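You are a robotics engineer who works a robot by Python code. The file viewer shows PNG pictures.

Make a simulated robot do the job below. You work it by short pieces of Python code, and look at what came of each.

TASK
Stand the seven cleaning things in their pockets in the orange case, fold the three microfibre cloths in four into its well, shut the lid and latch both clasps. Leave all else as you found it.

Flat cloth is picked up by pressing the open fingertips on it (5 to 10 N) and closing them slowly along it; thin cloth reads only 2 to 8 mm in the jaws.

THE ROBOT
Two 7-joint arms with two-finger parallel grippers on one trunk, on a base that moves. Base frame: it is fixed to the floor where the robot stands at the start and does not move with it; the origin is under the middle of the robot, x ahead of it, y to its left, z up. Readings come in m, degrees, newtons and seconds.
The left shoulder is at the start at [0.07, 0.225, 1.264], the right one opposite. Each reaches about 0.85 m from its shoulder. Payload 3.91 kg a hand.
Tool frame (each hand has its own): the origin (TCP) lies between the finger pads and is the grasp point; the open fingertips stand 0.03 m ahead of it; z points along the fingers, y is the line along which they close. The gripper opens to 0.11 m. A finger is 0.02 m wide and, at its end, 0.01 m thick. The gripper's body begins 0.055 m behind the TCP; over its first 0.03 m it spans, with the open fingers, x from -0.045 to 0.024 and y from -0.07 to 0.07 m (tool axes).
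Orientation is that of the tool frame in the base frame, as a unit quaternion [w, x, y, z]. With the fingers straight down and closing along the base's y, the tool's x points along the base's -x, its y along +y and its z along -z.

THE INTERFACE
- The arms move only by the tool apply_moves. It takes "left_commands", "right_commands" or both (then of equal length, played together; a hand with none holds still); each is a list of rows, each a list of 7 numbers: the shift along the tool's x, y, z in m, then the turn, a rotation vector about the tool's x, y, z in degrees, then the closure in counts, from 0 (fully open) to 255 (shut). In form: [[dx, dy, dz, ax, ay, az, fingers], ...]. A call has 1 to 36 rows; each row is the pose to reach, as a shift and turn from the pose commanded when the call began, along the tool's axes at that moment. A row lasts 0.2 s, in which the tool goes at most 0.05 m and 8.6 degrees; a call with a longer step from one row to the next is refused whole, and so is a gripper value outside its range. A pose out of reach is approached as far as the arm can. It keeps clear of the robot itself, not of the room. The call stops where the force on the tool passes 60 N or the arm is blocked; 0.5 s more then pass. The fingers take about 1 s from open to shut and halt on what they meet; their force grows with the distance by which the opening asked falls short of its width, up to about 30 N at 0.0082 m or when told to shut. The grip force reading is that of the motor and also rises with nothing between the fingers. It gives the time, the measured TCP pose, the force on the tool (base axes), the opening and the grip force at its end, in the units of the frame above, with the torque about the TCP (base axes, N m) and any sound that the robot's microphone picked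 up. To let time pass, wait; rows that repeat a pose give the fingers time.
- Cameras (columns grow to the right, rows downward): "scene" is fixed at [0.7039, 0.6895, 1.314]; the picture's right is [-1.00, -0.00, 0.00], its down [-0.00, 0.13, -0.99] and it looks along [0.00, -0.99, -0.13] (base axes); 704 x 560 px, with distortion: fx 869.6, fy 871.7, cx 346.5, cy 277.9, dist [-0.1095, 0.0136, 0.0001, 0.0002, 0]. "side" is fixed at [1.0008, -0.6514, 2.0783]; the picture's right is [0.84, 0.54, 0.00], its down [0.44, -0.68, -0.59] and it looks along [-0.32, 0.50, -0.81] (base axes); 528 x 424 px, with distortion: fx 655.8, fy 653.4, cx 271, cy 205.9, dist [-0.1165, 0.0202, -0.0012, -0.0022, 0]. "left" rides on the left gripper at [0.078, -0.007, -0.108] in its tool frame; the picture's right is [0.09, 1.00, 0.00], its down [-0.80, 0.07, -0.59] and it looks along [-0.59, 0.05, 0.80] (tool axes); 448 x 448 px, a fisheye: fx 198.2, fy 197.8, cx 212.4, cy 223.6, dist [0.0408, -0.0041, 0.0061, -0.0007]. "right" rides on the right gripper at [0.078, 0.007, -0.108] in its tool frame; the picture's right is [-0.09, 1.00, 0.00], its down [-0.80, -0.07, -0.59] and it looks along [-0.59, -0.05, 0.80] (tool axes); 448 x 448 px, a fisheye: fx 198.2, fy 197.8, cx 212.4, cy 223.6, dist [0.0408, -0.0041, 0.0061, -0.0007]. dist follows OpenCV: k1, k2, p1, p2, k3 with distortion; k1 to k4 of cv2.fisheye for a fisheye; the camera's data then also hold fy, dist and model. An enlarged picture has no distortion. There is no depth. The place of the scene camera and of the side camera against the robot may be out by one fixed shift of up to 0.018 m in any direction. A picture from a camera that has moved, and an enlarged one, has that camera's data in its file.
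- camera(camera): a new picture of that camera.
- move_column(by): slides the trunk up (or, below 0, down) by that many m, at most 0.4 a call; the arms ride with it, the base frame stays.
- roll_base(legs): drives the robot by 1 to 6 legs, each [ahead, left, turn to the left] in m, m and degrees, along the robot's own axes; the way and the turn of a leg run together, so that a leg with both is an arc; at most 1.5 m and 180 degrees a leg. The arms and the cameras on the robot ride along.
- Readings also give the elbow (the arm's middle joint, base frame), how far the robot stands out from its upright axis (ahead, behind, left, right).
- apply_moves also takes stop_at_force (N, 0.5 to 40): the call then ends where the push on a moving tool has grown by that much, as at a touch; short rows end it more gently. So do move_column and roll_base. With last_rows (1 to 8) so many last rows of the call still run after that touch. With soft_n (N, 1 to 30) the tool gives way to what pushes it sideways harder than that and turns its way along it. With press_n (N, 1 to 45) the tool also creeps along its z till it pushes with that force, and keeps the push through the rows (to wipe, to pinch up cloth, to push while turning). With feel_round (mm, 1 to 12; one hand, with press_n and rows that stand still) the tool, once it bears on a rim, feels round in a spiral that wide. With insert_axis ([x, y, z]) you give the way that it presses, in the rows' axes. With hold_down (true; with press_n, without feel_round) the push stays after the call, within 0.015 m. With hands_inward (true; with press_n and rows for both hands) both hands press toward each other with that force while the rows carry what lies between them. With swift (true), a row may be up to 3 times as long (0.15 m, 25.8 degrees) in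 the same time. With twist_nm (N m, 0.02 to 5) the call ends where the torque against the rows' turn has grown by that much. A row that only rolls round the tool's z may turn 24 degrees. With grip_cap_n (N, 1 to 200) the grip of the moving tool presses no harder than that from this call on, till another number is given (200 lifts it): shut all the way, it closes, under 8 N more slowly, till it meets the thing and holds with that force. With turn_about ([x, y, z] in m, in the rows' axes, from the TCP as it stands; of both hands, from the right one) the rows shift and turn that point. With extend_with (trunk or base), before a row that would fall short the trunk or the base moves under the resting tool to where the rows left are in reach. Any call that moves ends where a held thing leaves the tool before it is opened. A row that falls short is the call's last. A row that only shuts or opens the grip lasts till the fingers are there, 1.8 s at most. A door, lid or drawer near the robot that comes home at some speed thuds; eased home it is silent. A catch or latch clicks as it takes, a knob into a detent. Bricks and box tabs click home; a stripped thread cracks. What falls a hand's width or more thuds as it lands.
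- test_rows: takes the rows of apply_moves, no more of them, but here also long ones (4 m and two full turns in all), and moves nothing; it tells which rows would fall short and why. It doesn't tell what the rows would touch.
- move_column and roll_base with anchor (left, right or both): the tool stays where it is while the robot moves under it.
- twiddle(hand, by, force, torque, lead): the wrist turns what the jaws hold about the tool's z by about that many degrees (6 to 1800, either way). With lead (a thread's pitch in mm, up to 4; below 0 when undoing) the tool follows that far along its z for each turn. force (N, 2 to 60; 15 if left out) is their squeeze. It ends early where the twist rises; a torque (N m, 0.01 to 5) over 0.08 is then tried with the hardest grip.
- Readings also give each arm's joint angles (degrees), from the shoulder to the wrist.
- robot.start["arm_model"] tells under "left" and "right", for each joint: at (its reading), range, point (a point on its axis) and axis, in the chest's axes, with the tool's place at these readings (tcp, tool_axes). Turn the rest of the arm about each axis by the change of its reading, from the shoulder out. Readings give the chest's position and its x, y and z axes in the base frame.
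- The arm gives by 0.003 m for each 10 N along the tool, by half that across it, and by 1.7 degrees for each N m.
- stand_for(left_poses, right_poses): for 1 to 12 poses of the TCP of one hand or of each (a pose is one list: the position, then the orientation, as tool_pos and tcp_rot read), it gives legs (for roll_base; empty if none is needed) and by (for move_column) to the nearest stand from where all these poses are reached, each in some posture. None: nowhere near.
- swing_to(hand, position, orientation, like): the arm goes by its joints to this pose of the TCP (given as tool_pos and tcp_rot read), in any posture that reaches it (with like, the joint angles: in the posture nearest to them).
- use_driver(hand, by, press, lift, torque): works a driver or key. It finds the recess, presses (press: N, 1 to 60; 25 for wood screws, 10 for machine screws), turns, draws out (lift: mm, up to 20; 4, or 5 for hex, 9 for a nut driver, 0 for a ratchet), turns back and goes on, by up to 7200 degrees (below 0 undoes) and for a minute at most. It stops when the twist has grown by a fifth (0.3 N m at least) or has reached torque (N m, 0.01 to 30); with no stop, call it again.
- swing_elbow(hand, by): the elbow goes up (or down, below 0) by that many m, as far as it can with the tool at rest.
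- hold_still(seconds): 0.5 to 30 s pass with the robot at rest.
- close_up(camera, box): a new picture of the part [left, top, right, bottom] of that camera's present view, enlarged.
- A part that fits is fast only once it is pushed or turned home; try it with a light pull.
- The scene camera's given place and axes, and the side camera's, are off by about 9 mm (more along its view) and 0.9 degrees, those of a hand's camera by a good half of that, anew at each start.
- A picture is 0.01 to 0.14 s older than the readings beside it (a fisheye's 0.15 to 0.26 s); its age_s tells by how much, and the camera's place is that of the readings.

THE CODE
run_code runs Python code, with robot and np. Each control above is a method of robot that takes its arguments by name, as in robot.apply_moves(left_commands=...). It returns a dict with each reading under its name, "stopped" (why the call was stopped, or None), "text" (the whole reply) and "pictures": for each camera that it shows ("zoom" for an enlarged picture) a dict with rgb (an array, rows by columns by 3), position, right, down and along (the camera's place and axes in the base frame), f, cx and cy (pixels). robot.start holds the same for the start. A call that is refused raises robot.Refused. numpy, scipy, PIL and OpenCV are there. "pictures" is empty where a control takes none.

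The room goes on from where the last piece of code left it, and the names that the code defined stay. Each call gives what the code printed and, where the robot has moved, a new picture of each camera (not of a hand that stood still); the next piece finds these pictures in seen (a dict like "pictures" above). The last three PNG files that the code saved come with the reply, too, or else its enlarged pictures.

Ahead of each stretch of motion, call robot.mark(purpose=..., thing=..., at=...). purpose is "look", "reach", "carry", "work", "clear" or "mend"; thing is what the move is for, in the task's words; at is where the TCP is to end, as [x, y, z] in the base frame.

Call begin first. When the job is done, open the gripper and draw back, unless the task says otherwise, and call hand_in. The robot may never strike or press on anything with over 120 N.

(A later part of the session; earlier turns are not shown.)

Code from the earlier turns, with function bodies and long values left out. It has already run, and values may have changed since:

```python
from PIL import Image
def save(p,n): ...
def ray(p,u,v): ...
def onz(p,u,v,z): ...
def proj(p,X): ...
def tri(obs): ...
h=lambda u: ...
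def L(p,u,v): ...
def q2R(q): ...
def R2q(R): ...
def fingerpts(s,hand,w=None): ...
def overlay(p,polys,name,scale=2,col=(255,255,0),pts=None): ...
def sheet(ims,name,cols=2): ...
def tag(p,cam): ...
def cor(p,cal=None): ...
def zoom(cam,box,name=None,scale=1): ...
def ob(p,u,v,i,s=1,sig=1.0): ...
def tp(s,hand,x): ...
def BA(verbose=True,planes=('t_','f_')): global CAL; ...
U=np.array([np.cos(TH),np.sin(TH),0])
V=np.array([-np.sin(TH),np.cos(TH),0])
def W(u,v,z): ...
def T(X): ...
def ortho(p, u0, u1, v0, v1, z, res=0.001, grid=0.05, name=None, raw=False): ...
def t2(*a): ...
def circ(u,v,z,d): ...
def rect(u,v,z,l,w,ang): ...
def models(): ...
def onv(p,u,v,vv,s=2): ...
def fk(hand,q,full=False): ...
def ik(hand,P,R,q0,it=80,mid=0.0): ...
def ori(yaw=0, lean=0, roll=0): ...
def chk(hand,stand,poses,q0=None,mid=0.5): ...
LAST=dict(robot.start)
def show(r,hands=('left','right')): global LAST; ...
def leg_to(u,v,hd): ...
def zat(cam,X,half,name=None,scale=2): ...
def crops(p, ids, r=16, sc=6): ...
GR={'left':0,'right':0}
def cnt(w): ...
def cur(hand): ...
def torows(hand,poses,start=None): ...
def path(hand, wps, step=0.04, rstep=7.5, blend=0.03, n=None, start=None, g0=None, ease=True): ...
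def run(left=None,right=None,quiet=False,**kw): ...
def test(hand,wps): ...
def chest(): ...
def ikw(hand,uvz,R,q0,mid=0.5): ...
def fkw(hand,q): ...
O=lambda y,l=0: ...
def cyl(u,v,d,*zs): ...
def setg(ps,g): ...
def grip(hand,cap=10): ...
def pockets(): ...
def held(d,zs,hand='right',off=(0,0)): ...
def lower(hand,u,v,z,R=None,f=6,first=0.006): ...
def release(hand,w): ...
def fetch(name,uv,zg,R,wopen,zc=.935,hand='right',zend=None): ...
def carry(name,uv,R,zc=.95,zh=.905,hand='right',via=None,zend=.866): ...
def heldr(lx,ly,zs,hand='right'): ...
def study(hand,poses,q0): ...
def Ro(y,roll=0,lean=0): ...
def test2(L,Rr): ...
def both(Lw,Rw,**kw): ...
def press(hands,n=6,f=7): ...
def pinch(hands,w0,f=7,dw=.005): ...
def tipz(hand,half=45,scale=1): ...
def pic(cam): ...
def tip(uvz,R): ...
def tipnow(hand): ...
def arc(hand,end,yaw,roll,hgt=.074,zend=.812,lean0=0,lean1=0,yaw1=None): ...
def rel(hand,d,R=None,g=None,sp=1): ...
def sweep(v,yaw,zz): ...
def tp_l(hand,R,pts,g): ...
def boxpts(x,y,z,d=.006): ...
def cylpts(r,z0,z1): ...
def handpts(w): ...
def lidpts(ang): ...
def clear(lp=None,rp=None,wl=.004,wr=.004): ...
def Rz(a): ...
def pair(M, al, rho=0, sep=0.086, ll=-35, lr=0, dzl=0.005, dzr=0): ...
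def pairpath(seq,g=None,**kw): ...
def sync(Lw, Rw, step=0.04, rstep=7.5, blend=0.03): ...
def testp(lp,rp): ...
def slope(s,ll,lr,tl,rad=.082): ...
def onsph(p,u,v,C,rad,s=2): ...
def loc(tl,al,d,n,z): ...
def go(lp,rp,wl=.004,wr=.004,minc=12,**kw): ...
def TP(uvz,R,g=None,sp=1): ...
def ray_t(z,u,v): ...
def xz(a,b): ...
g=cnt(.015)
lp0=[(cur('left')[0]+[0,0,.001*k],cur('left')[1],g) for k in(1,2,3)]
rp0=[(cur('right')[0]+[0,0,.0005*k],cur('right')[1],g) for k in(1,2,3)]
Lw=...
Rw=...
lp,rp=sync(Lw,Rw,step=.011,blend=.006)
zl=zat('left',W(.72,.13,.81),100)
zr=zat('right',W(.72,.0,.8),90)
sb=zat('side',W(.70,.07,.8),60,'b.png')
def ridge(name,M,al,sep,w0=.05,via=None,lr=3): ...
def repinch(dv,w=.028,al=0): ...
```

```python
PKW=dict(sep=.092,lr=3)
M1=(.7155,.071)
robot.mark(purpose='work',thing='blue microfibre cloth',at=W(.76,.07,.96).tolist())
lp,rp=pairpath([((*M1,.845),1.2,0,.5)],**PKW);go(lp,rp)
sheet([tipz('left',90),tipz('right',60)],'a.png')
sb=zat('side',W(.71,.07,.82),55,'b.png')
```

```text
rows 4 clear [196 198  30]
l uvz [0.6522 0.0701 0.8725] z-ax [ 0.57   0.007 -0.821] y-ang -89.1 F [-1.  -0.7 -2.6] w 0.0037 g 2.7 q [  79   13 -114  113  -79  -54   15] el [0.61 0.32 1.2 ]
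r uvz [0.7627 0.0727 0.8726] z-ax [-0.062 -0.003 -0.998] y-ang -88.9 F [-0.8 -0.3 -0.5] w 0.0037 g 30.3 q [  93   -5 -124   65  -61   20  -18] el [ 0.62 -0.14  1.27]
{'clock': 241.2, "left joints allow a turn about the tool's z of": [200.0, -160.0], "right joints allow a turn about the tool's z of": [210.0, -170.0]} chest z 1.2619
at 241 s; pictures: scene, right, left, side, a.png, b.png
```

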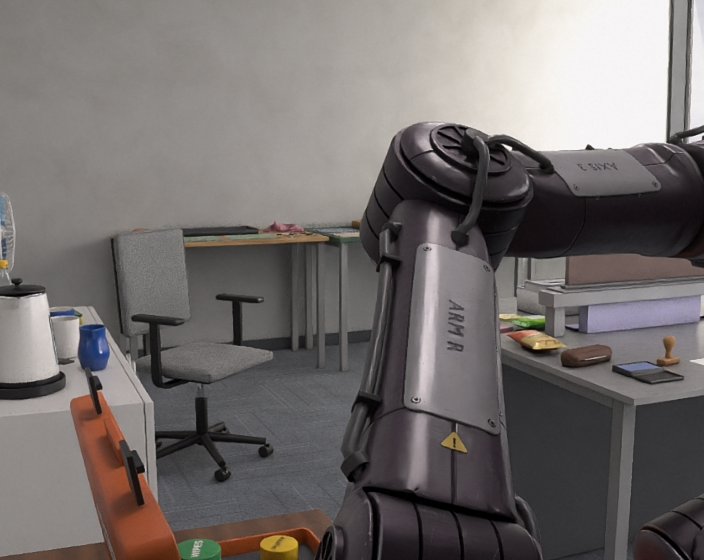

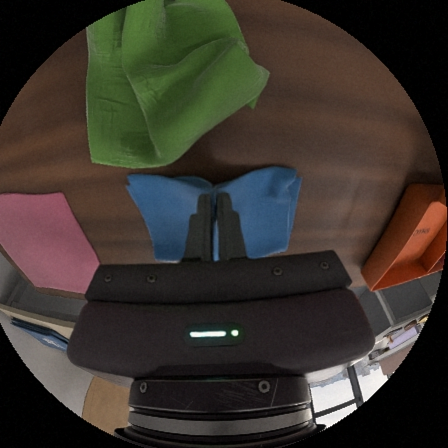

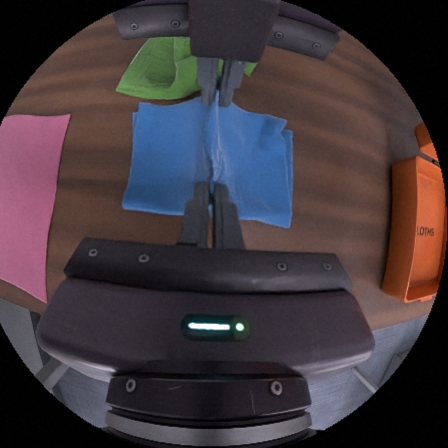

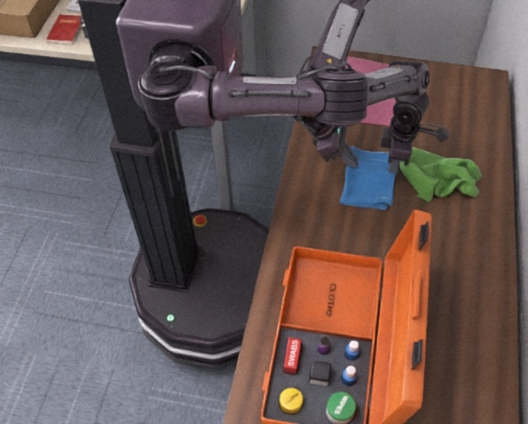

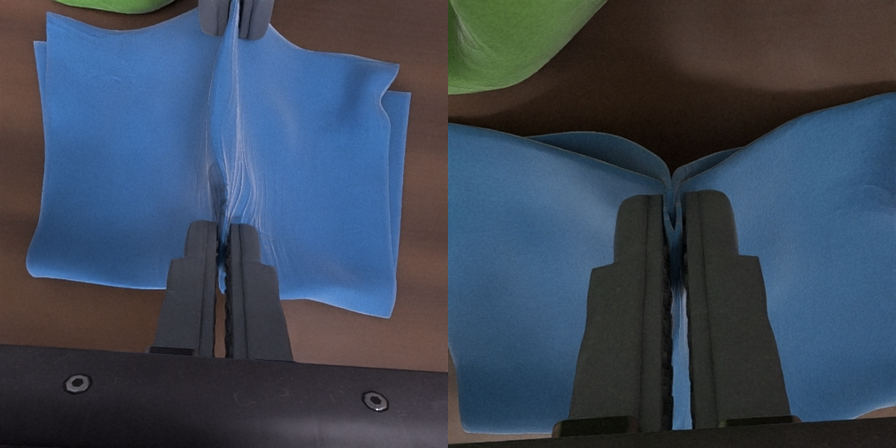

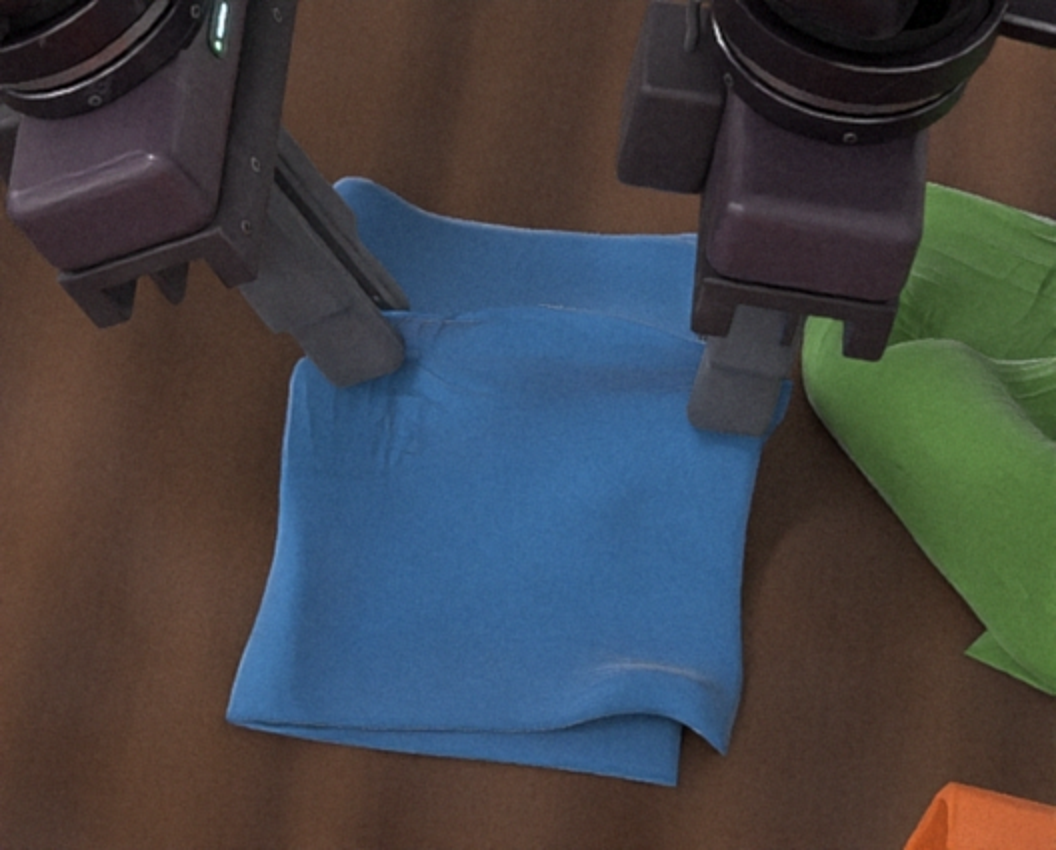

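```python
robot.mark(purpose='carry',thing='blue microfibre cloth',at=W(.62,-.345,.85).tolist())
lp,rp=pairpath([((*M1,.93),1,0,.55),((.69,.05,.975),-30,0),((.655,-.02,.985),-90,0)],**PKW);go(lp,rp)
sb=zat('side',W(.655,-.02,.93),55,'b.png');sheet([tipz('left',90),tipz('right',90)],'a.png')
```

```text
rows 18 clear [205  98  20]
l uvz [0.6555 0.0423 1.0148] z-ax [-0.    -0.572 -0.821] y-ang -179.8 F [-0.8  0.1 -3.3] w 0.0035 g 3.0 q [ 106   41 -115  121  -37   10  -98] el [0.55 0.45 1.32]
r uvz [ 0.6551 -0.0679  1.0145] z-ax [-0.002  0.049 -0.999] y-ang -179.9 F [ 0.9 -1.1 -0.2] w 0.0037 g 29.7 q [ 112   36 -112  120  -71   12   83] el [ 0.56 -0.35  1.35]
{'clock': 245.4, "left joints allow a turn about the tool's z of": [80.0, -280.0], "right joints allow a turn about the tool's z of": [90.0, -260.0]} chest z 1.2624
at 246 s; pictures: scene, right, left, side, b.png, a.png
```

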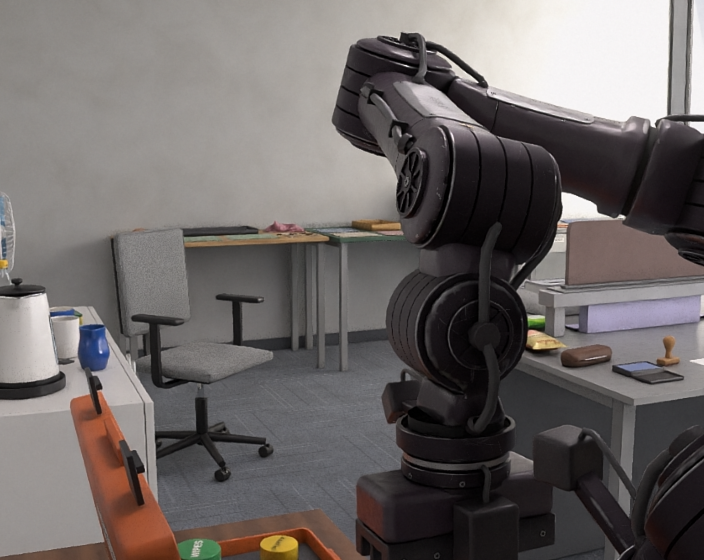

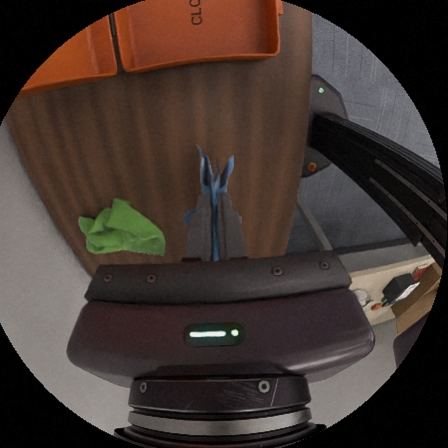

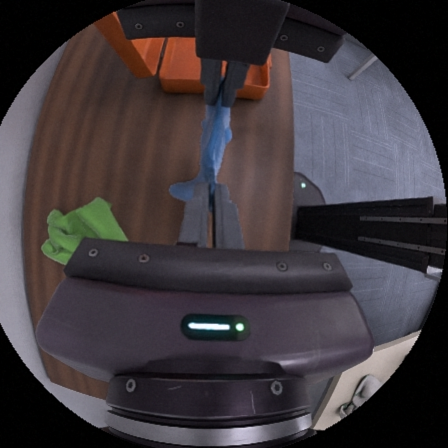

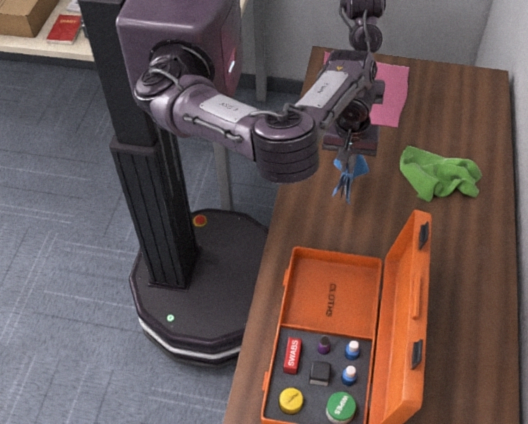

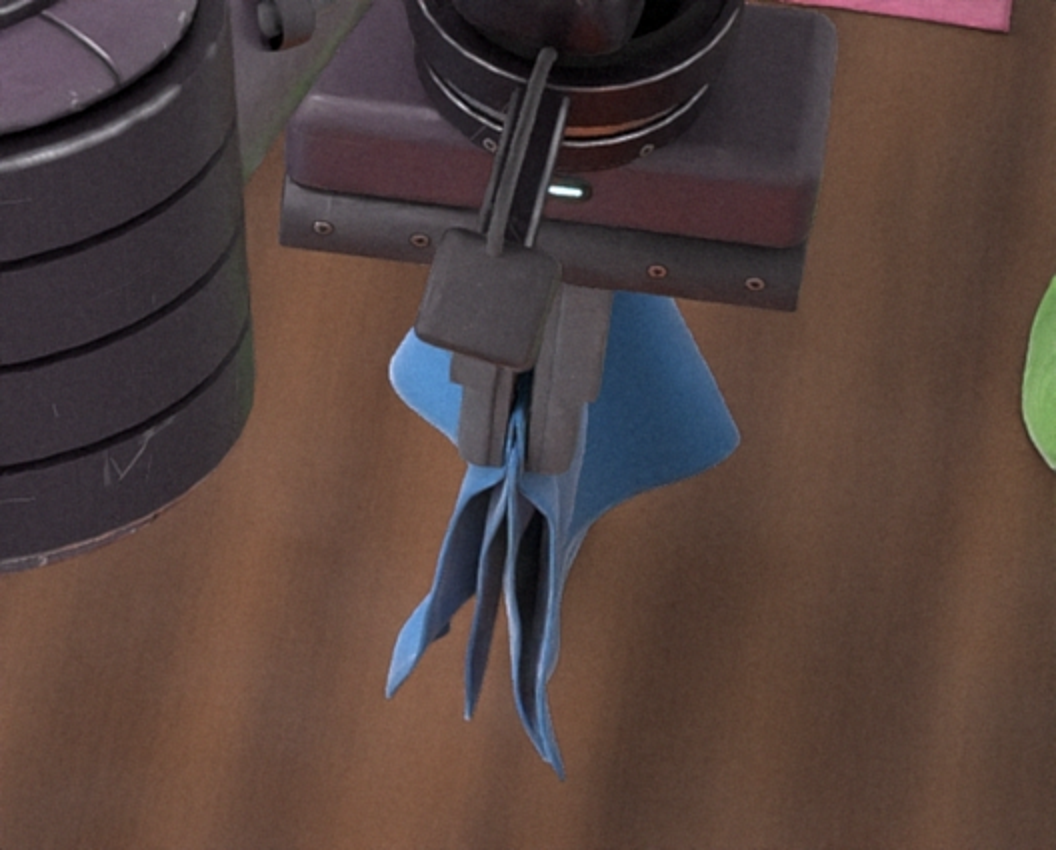

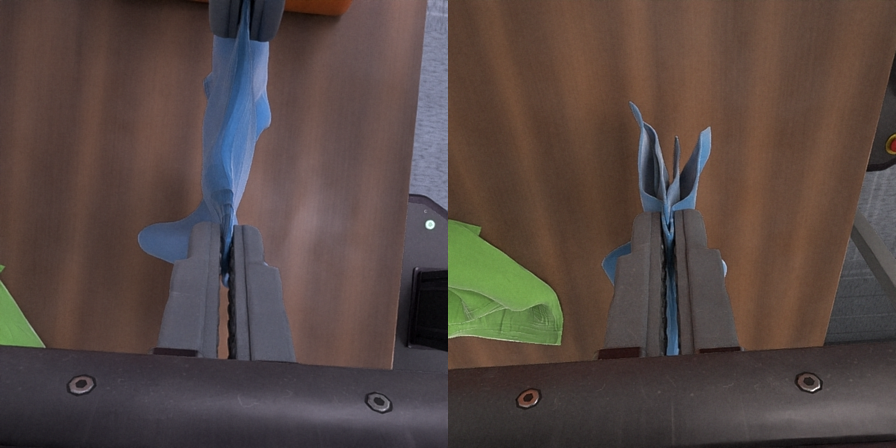

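```python
r=robot.roll_base(legs=[leg_to(.254,-.20,0)]);show(r)
print(T([*r['robot x, y, heading'][:2],0]),r['robot x, y, heading'])
zr=zat('right',W(.66,-.36,.83),110)
M=pockets()+[np.array([W(.565,-.385,.807),W(.755,-.385,.807),W(.755,-.198,.807),W(.565,-.198,.807)])]
overlay(cor(zr),M,'a.png',2)
```

```text
l uvz [ 0.6545 -0.2081  1.0147] z-ax [-0.004 -0.572 -0.82 ] y-ang 179.8 F [-1.6 -1.8 -2.7] w 0.0035 g 3.0 q [ 106   41 -115  121  -37   10  -98] el [0.56 0.2  1.32]
r uvz [ 0.6529 -0.3183  1.0143] z-ax [-0.002  0.049 -0.999] y-ang 179.6 F [-0.1 -0.4 -0.1] w 0.0037 g 30.1 q [ 112   36 -112  120  -71   12   82] el [ 0.56 -0.59  1.35]
{'clock': 248.4} chest z 1.2624
[ 0.2554 -0.202   0.    ] [0.3125, -0.0916, 21.4]
at 249 s; pictures: scene, right, left, side, a.png
```

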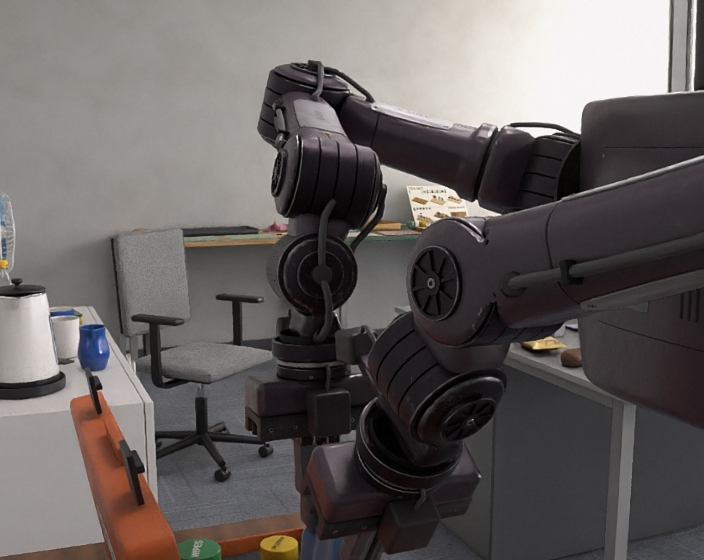

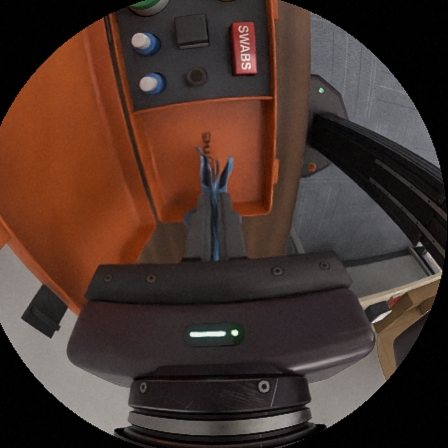

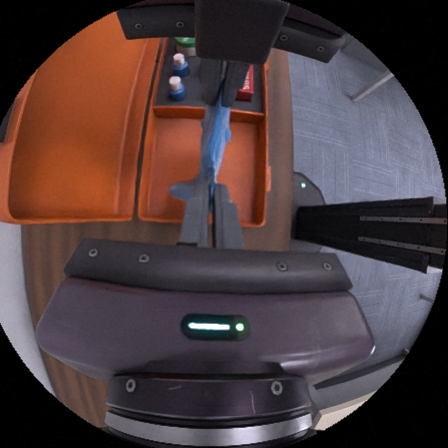

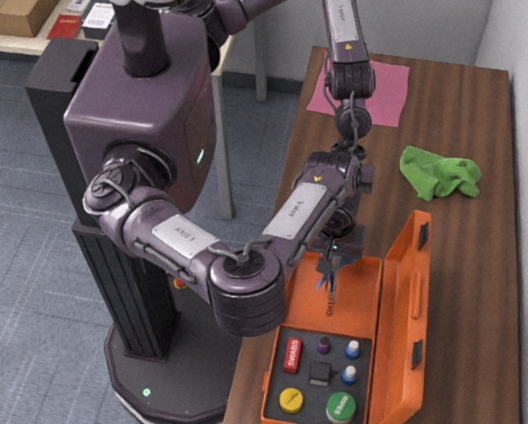

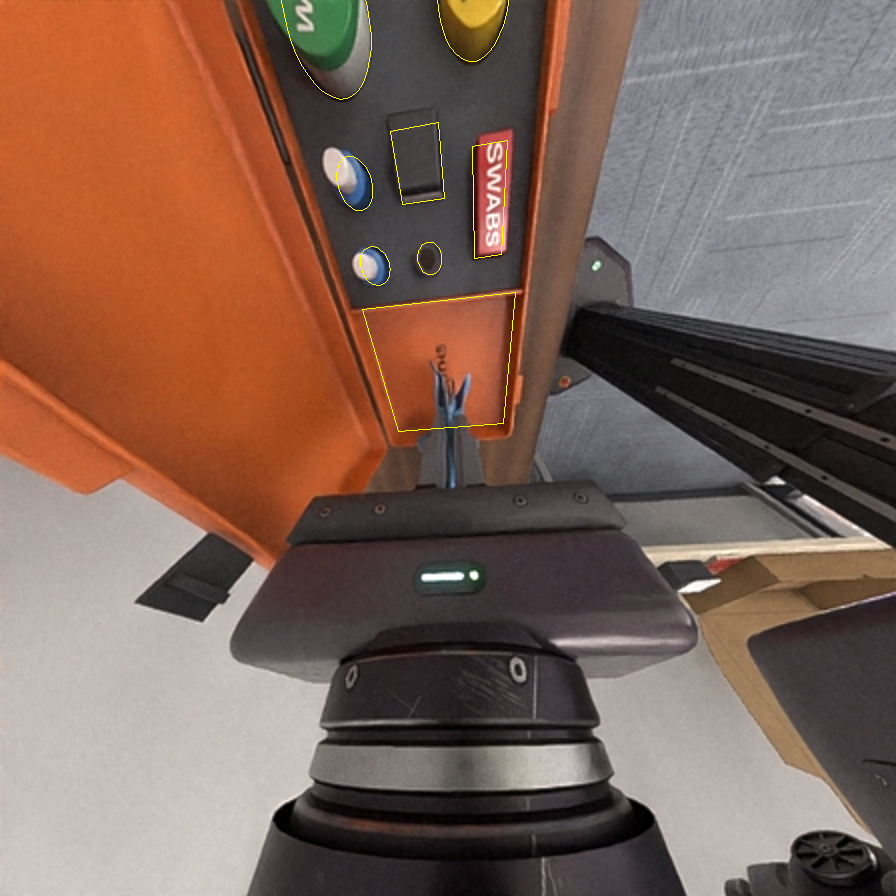

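```python
def lay(dz=0,v=-.303,u0=.732,u1=.618,run_=True):
    seq=[((u0-.025,v,.958+dz),-90,20),((u0,v,.919+dz),-90,27,.6),((u0-.042,v,.899+dz),-90,25,.5),((u1,v,.824+dz),-90,17,.55)]
    lp,rp=pairpath(seq,blend=.015,**PKW)
    print(clear(lp,rp))
    if run_: go(lp,rp,minc=9)
lay()
sheet([tipz('left',100),tipz('right',100)],'a.png')
sb=zat('side',W(.66,-.29,.82),60,'b.png')
```

```text
[[74 61 49 39 29 36 50 63 54 44 33 23 17]
 [77 69 62 54 52 59 55 50 38 29 26 24 23]
 [31 31 32 32 32 32 32 32 32 32 32 32 32]]
rows 13 clear [17 23 31]
l uvz [ 0.6114 -0.2377  0.8525] z-ax [ 0.244 -0.572 -0.783] y-ang 180.0 F [-2.3 -1.2 -2.1] w 0.0035 g 3.3 q [  81   32 -126  117  -13  -27 -125] el [0.58 0.17 1.21]
r uvz [ 0.6095 -0.3498  0.8527] z-ax [ 0.296  0.05  -0.954] y-ang 179.9 F [ 1.9  0.3 -1. ] w 0.0037 g 29.5 q [  90   42 -126  126  -51  -37   74] el [ 0.55 -0.62  1.25]
{'clock': 254.5, "left joints allow a turn about the tool's z of": [60.0, -360.0], "right joints allow a turn about the tool's z of": [110.0, -250.0]} chest z 1.2615
at 255 s; pictures: scene, right, left, side, a.png, b.png
```

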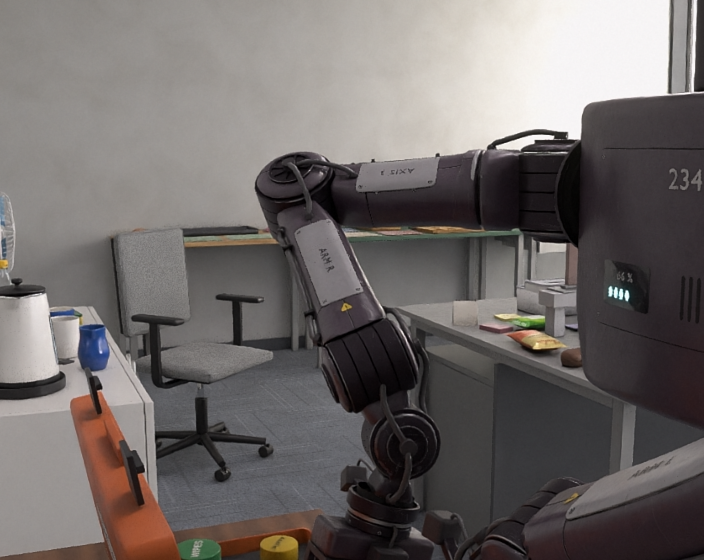

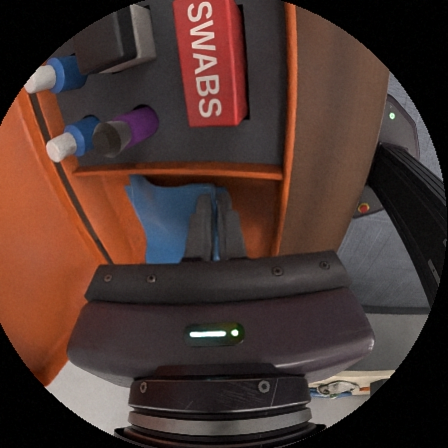

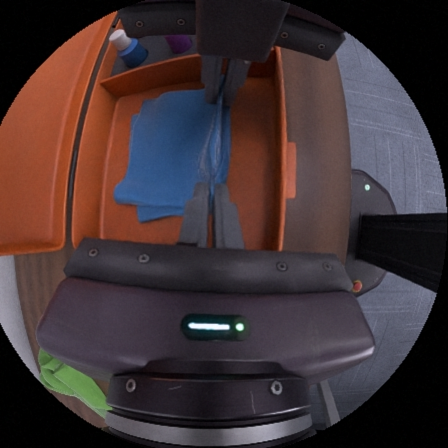

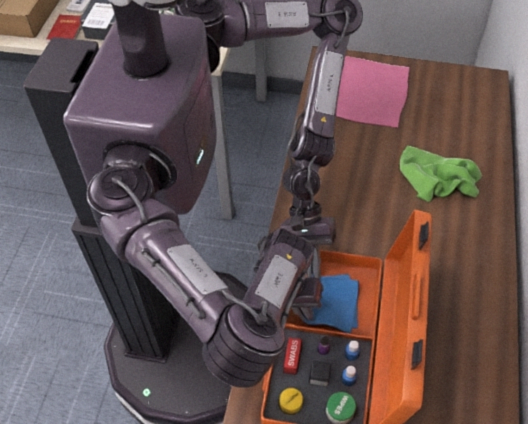

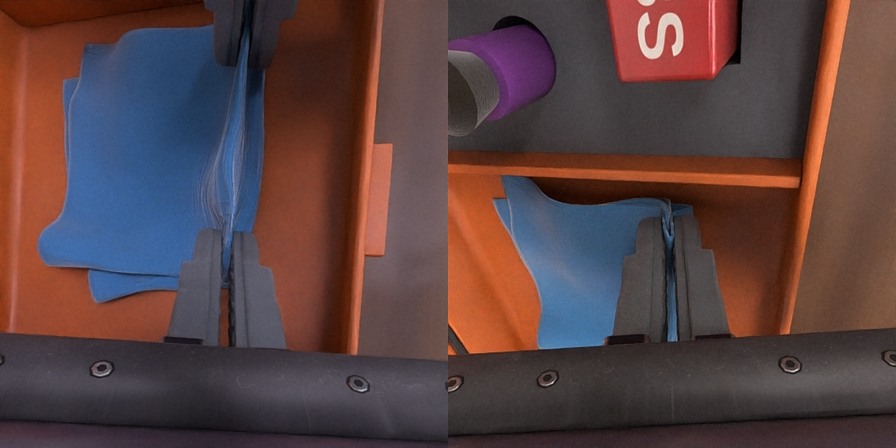

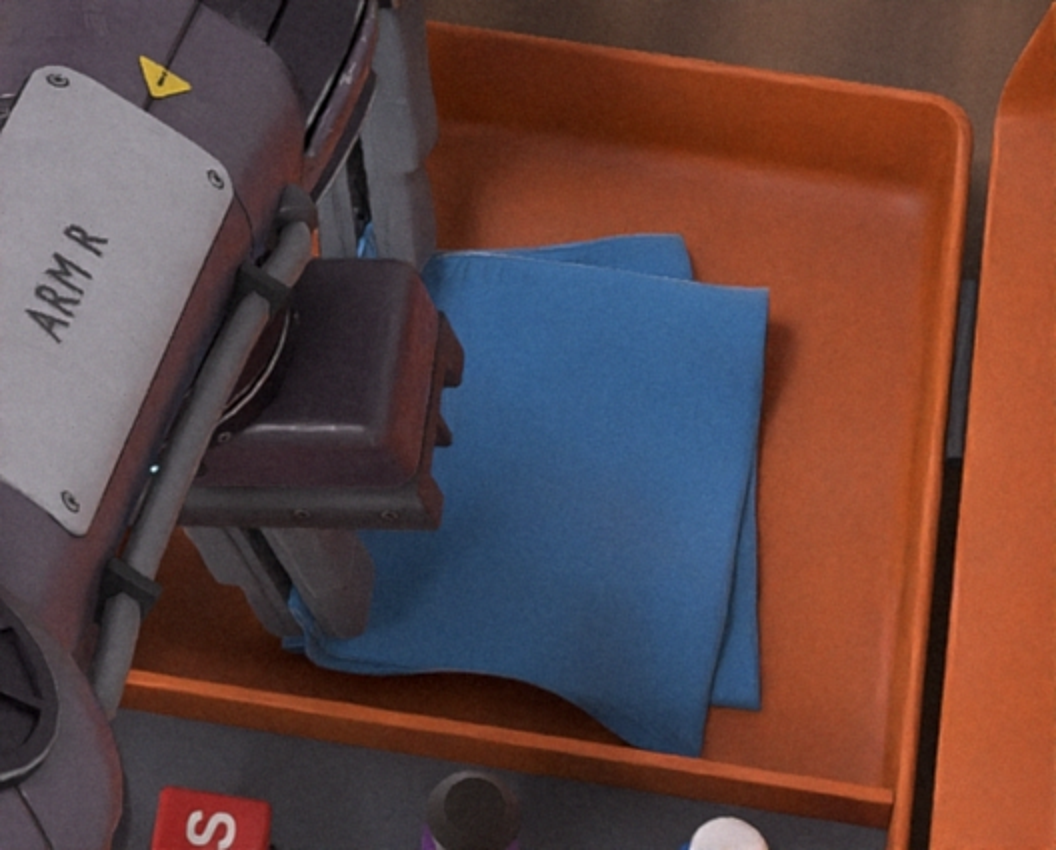

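```python
lp,rp=pairpath([((.599,-.301,.824),-90,5,.25)],blend=.01,rstep=4,**PKW);print(clear(lp,rp,.016,.016));go(lp,rp,minc=9)
sheet([tipz('left',100),tipz('right',100)],'a.png')
sb=zat('side',W(.66,-.29,.82),60,'b.png')
```

```text
[[18 15 11  8]
 [17 14 10  8]
 [32 32 32 32]]
rows 4 clear [14 14 32]
l uvz [ 0.5966 -0.2372  0.8535] z-ax [ 0.069 -0.571 -0.818] y-ang -179.9 F [-1.4  0.2 -2.5] w 0.0035 g 3.5 q [  82   32 -123  116  -22  -16 -114] el [0.58 0.17 1.21]
r uvz [ 0.5968 -0.348   0.8535] z-ax [ 0.088  0.052 -0.995] y-ang 179.9 F [ 1.2  0.1 -1.3] w 0.0037 g 30.4 q [  90   41 -123  123  -57  -21   75] el [ 0.56 -0.62  1.25]
{'clock': 256.3, "left joints allow a turn about the tool's z of": [70.0, -330.0], "right joints allow a turn about the tool's z of": [100.0, -250.0]} chest z 1.2615
at 256 s; pictures: scene, right, left, side, a.png, b.png
```

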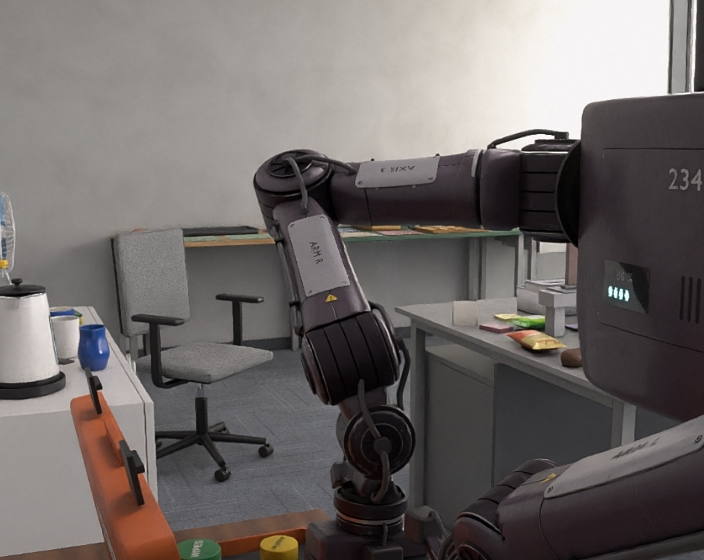

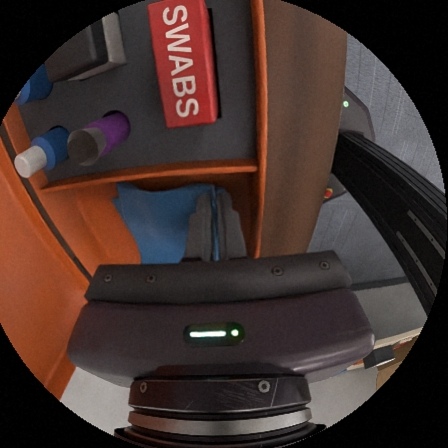

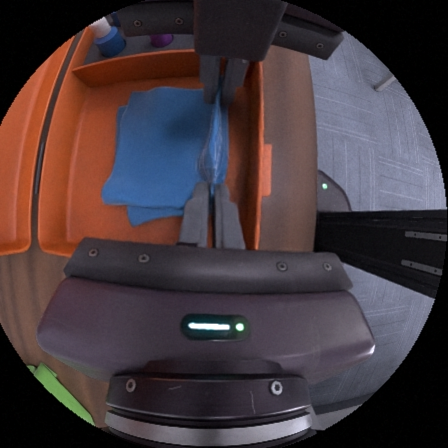

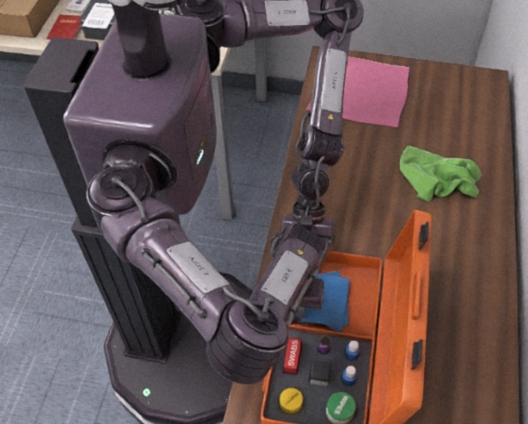

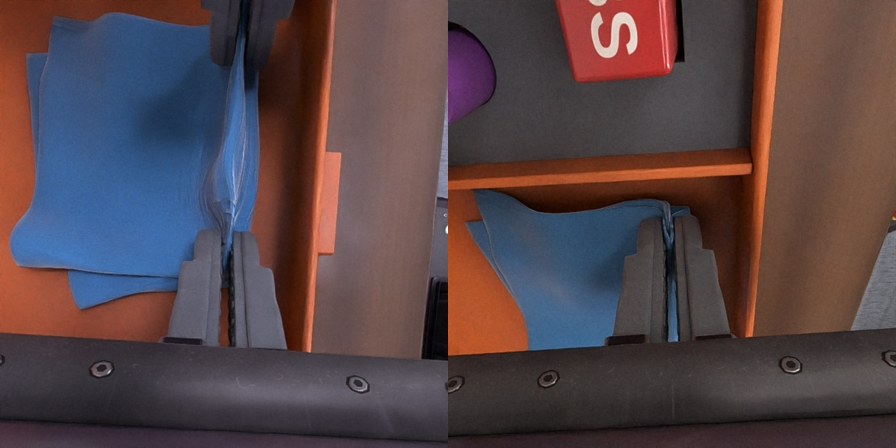

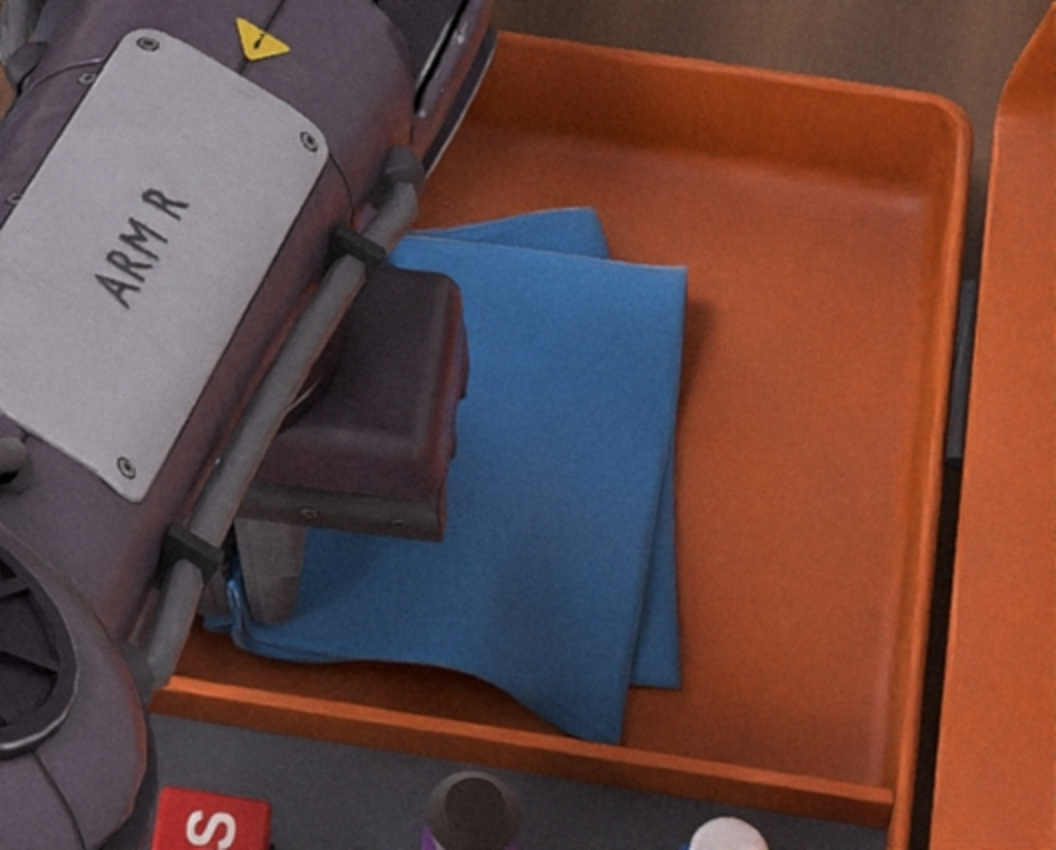

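```python
zat('side',W(.66,-.29,.82),70,'a.png',3)
sheet([tag(robot.camera(camera=c)['pictures'][c],c) and Image.fromarray(robot.camera(camera=c)['pictures'][c]['rgb']).resize((896,896)) for c in('left','right')],'b.png')
zat('scene',W(.66,-.29,.85),130,'c.png')
```

```text
at 256 s; pictures: a.png, b.png, c.png
```

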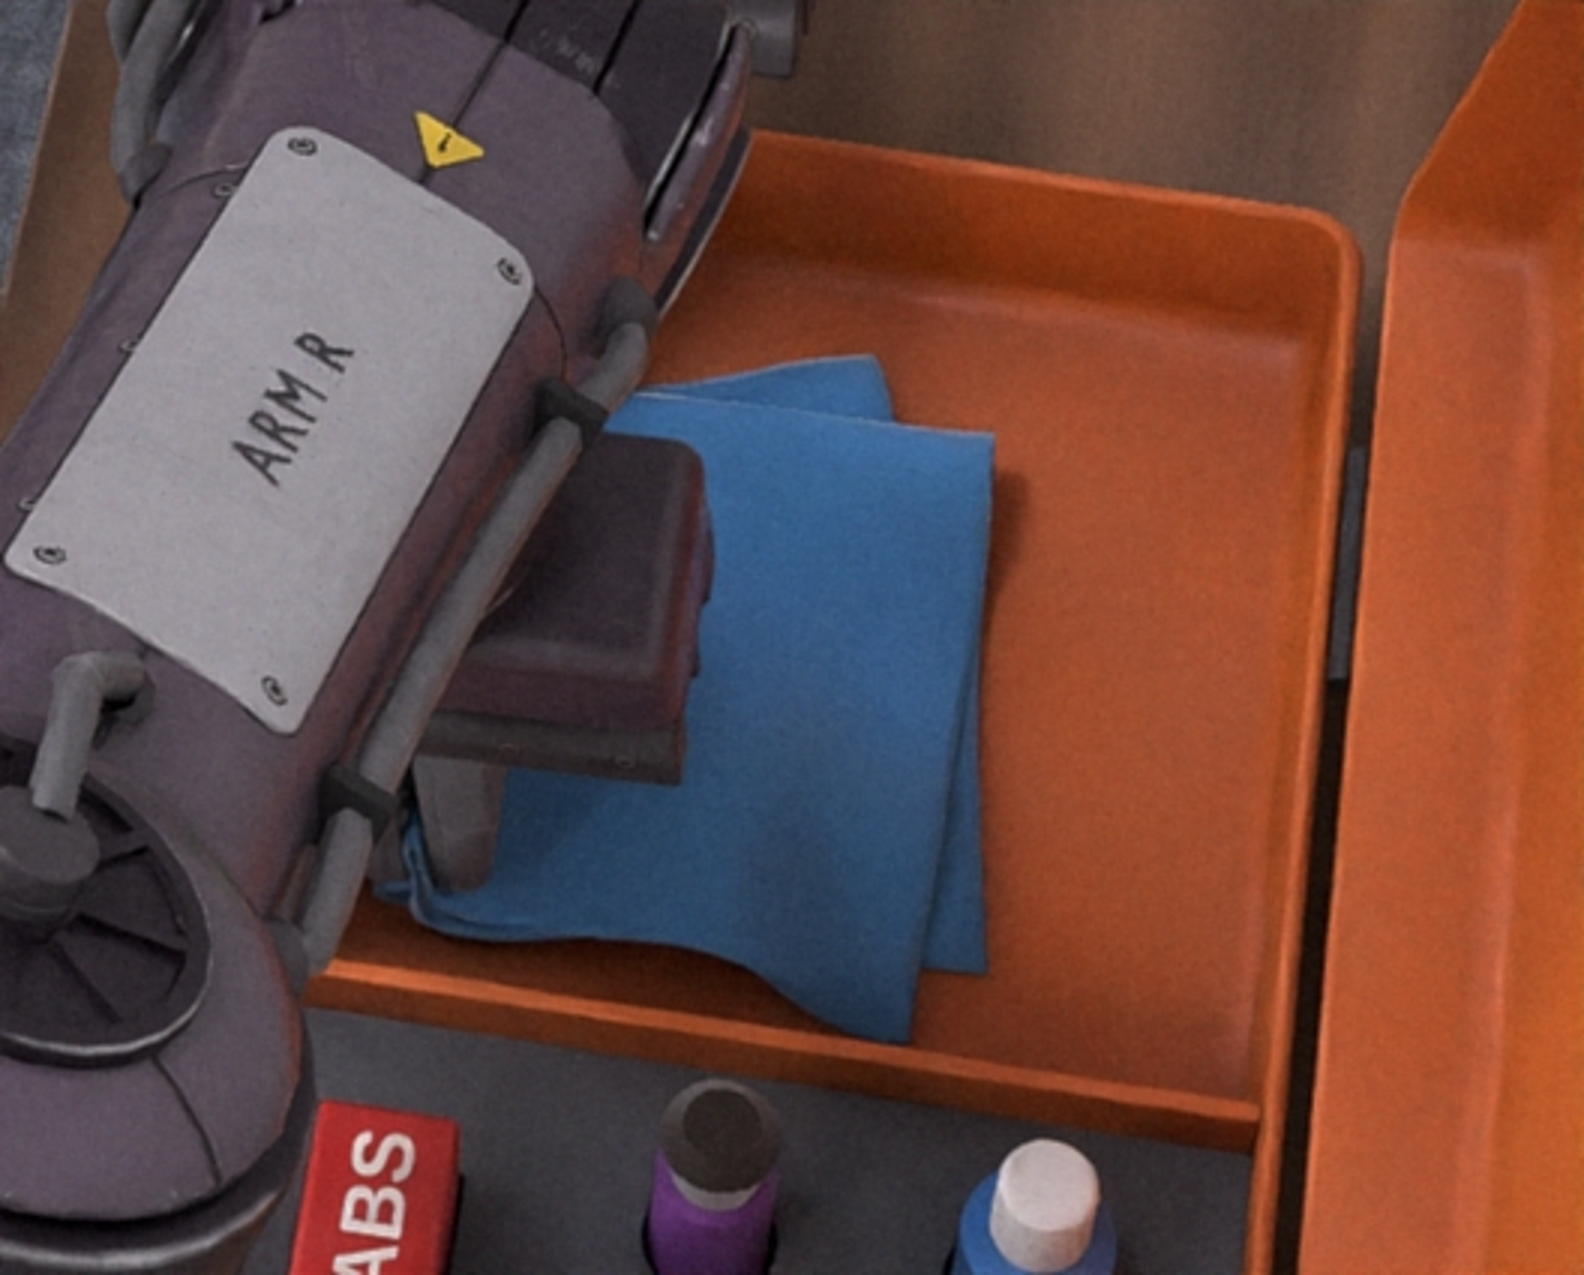

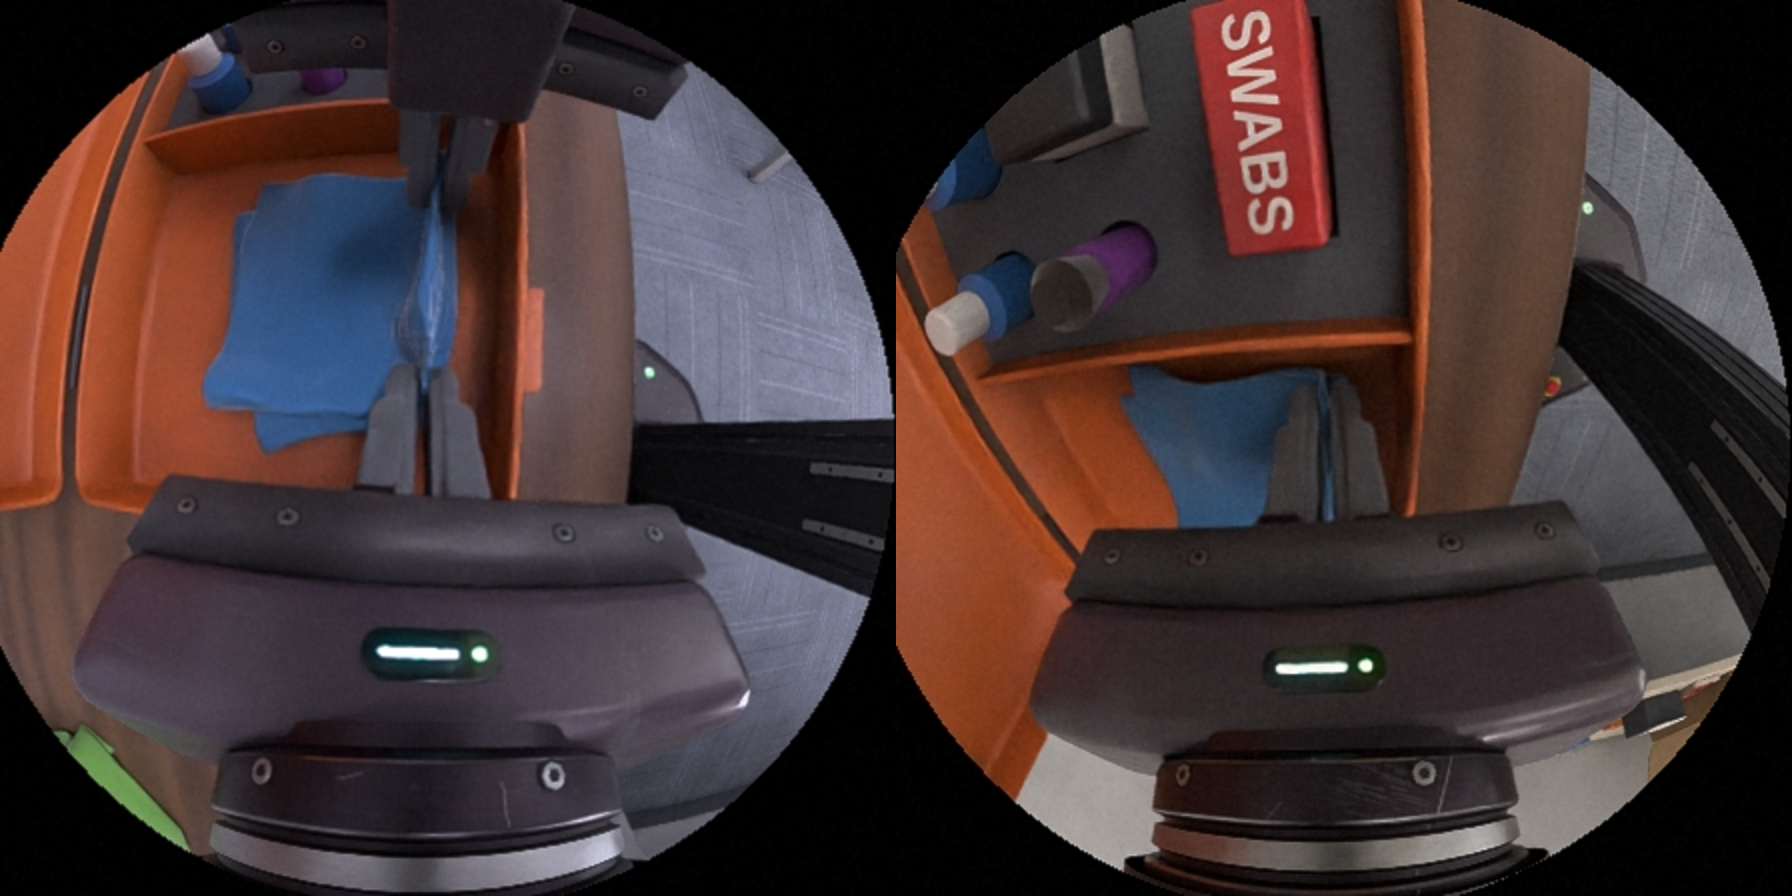

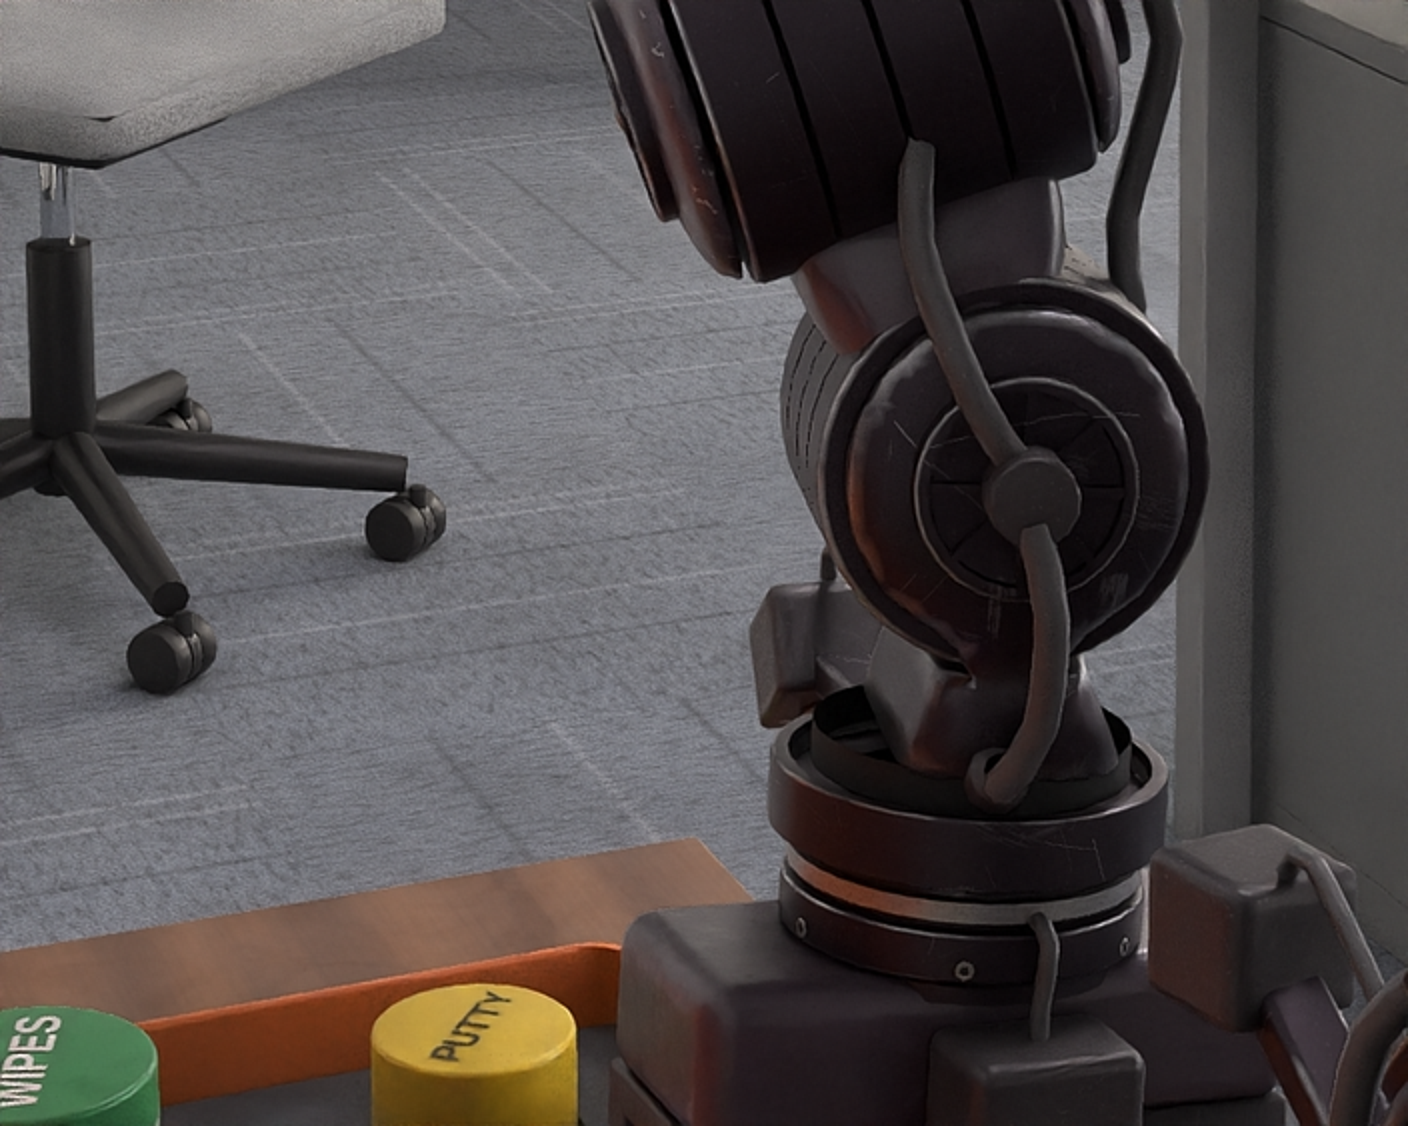

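```python
for rho,u1,z1 in[(30,.625,.822),(35,.63,.822),(40,.635,.822),(45,.635,.824)]:
    seq=[((.668,-.297,.872),-90,rho-5,.6),((u1,-.297,z1),-90,rho,.45)]
    lp,rp=pairpath(seq,blend=.012,**PKW)
    c=clear(lp,rp,.004,.004);c2=clear(lp[-1:],rp[-1:],.016,.016)
    print(rho,len(lp),c.min(1),c2.T,robot.test_rows(left_commands=torows('left',lp),right_commands=torows('right',rp))['text'][:200])
    for ps in(lp,rp):
        H=T(ps[-1][0]+handpts(.004)@ps[-1][1].T);print('  minz',H[:,2].min().round(3),'minu',H[:,0].min().round(3))
a=zat('left',W(.6,-.28,.82),60);b=zat('right',W(.6,-.36,.82),45)
sheet([Image.fromarray(a['rgb']),Image.fromarray(b['rgb'])],'a.png')
```

```text
30 8 [ 7 20 31] [[ 7 14 32]] every row is in reach
  minz 0.816 minu 0.451
  minz 0.816 minu 0.428
35 8 [ 3 18 31] [[ 3 13 32]] every row is in reach
  minz 0.815 minu 0.441
  minz 0.815 minu 0.415
40 8 [ 1 12 31] [[ 1 11 33]] every row is in reach
  minz 0.815 minu 0.431
  minz 0.814 minu 0.403
45 9 [ 1 10 31] [[ 1  6 33]] every row is in reach
  minz 0.816 minu 0.418
  minz 0.815 minu 0.388
at 256 s; pictures: scene, side, a.png
```

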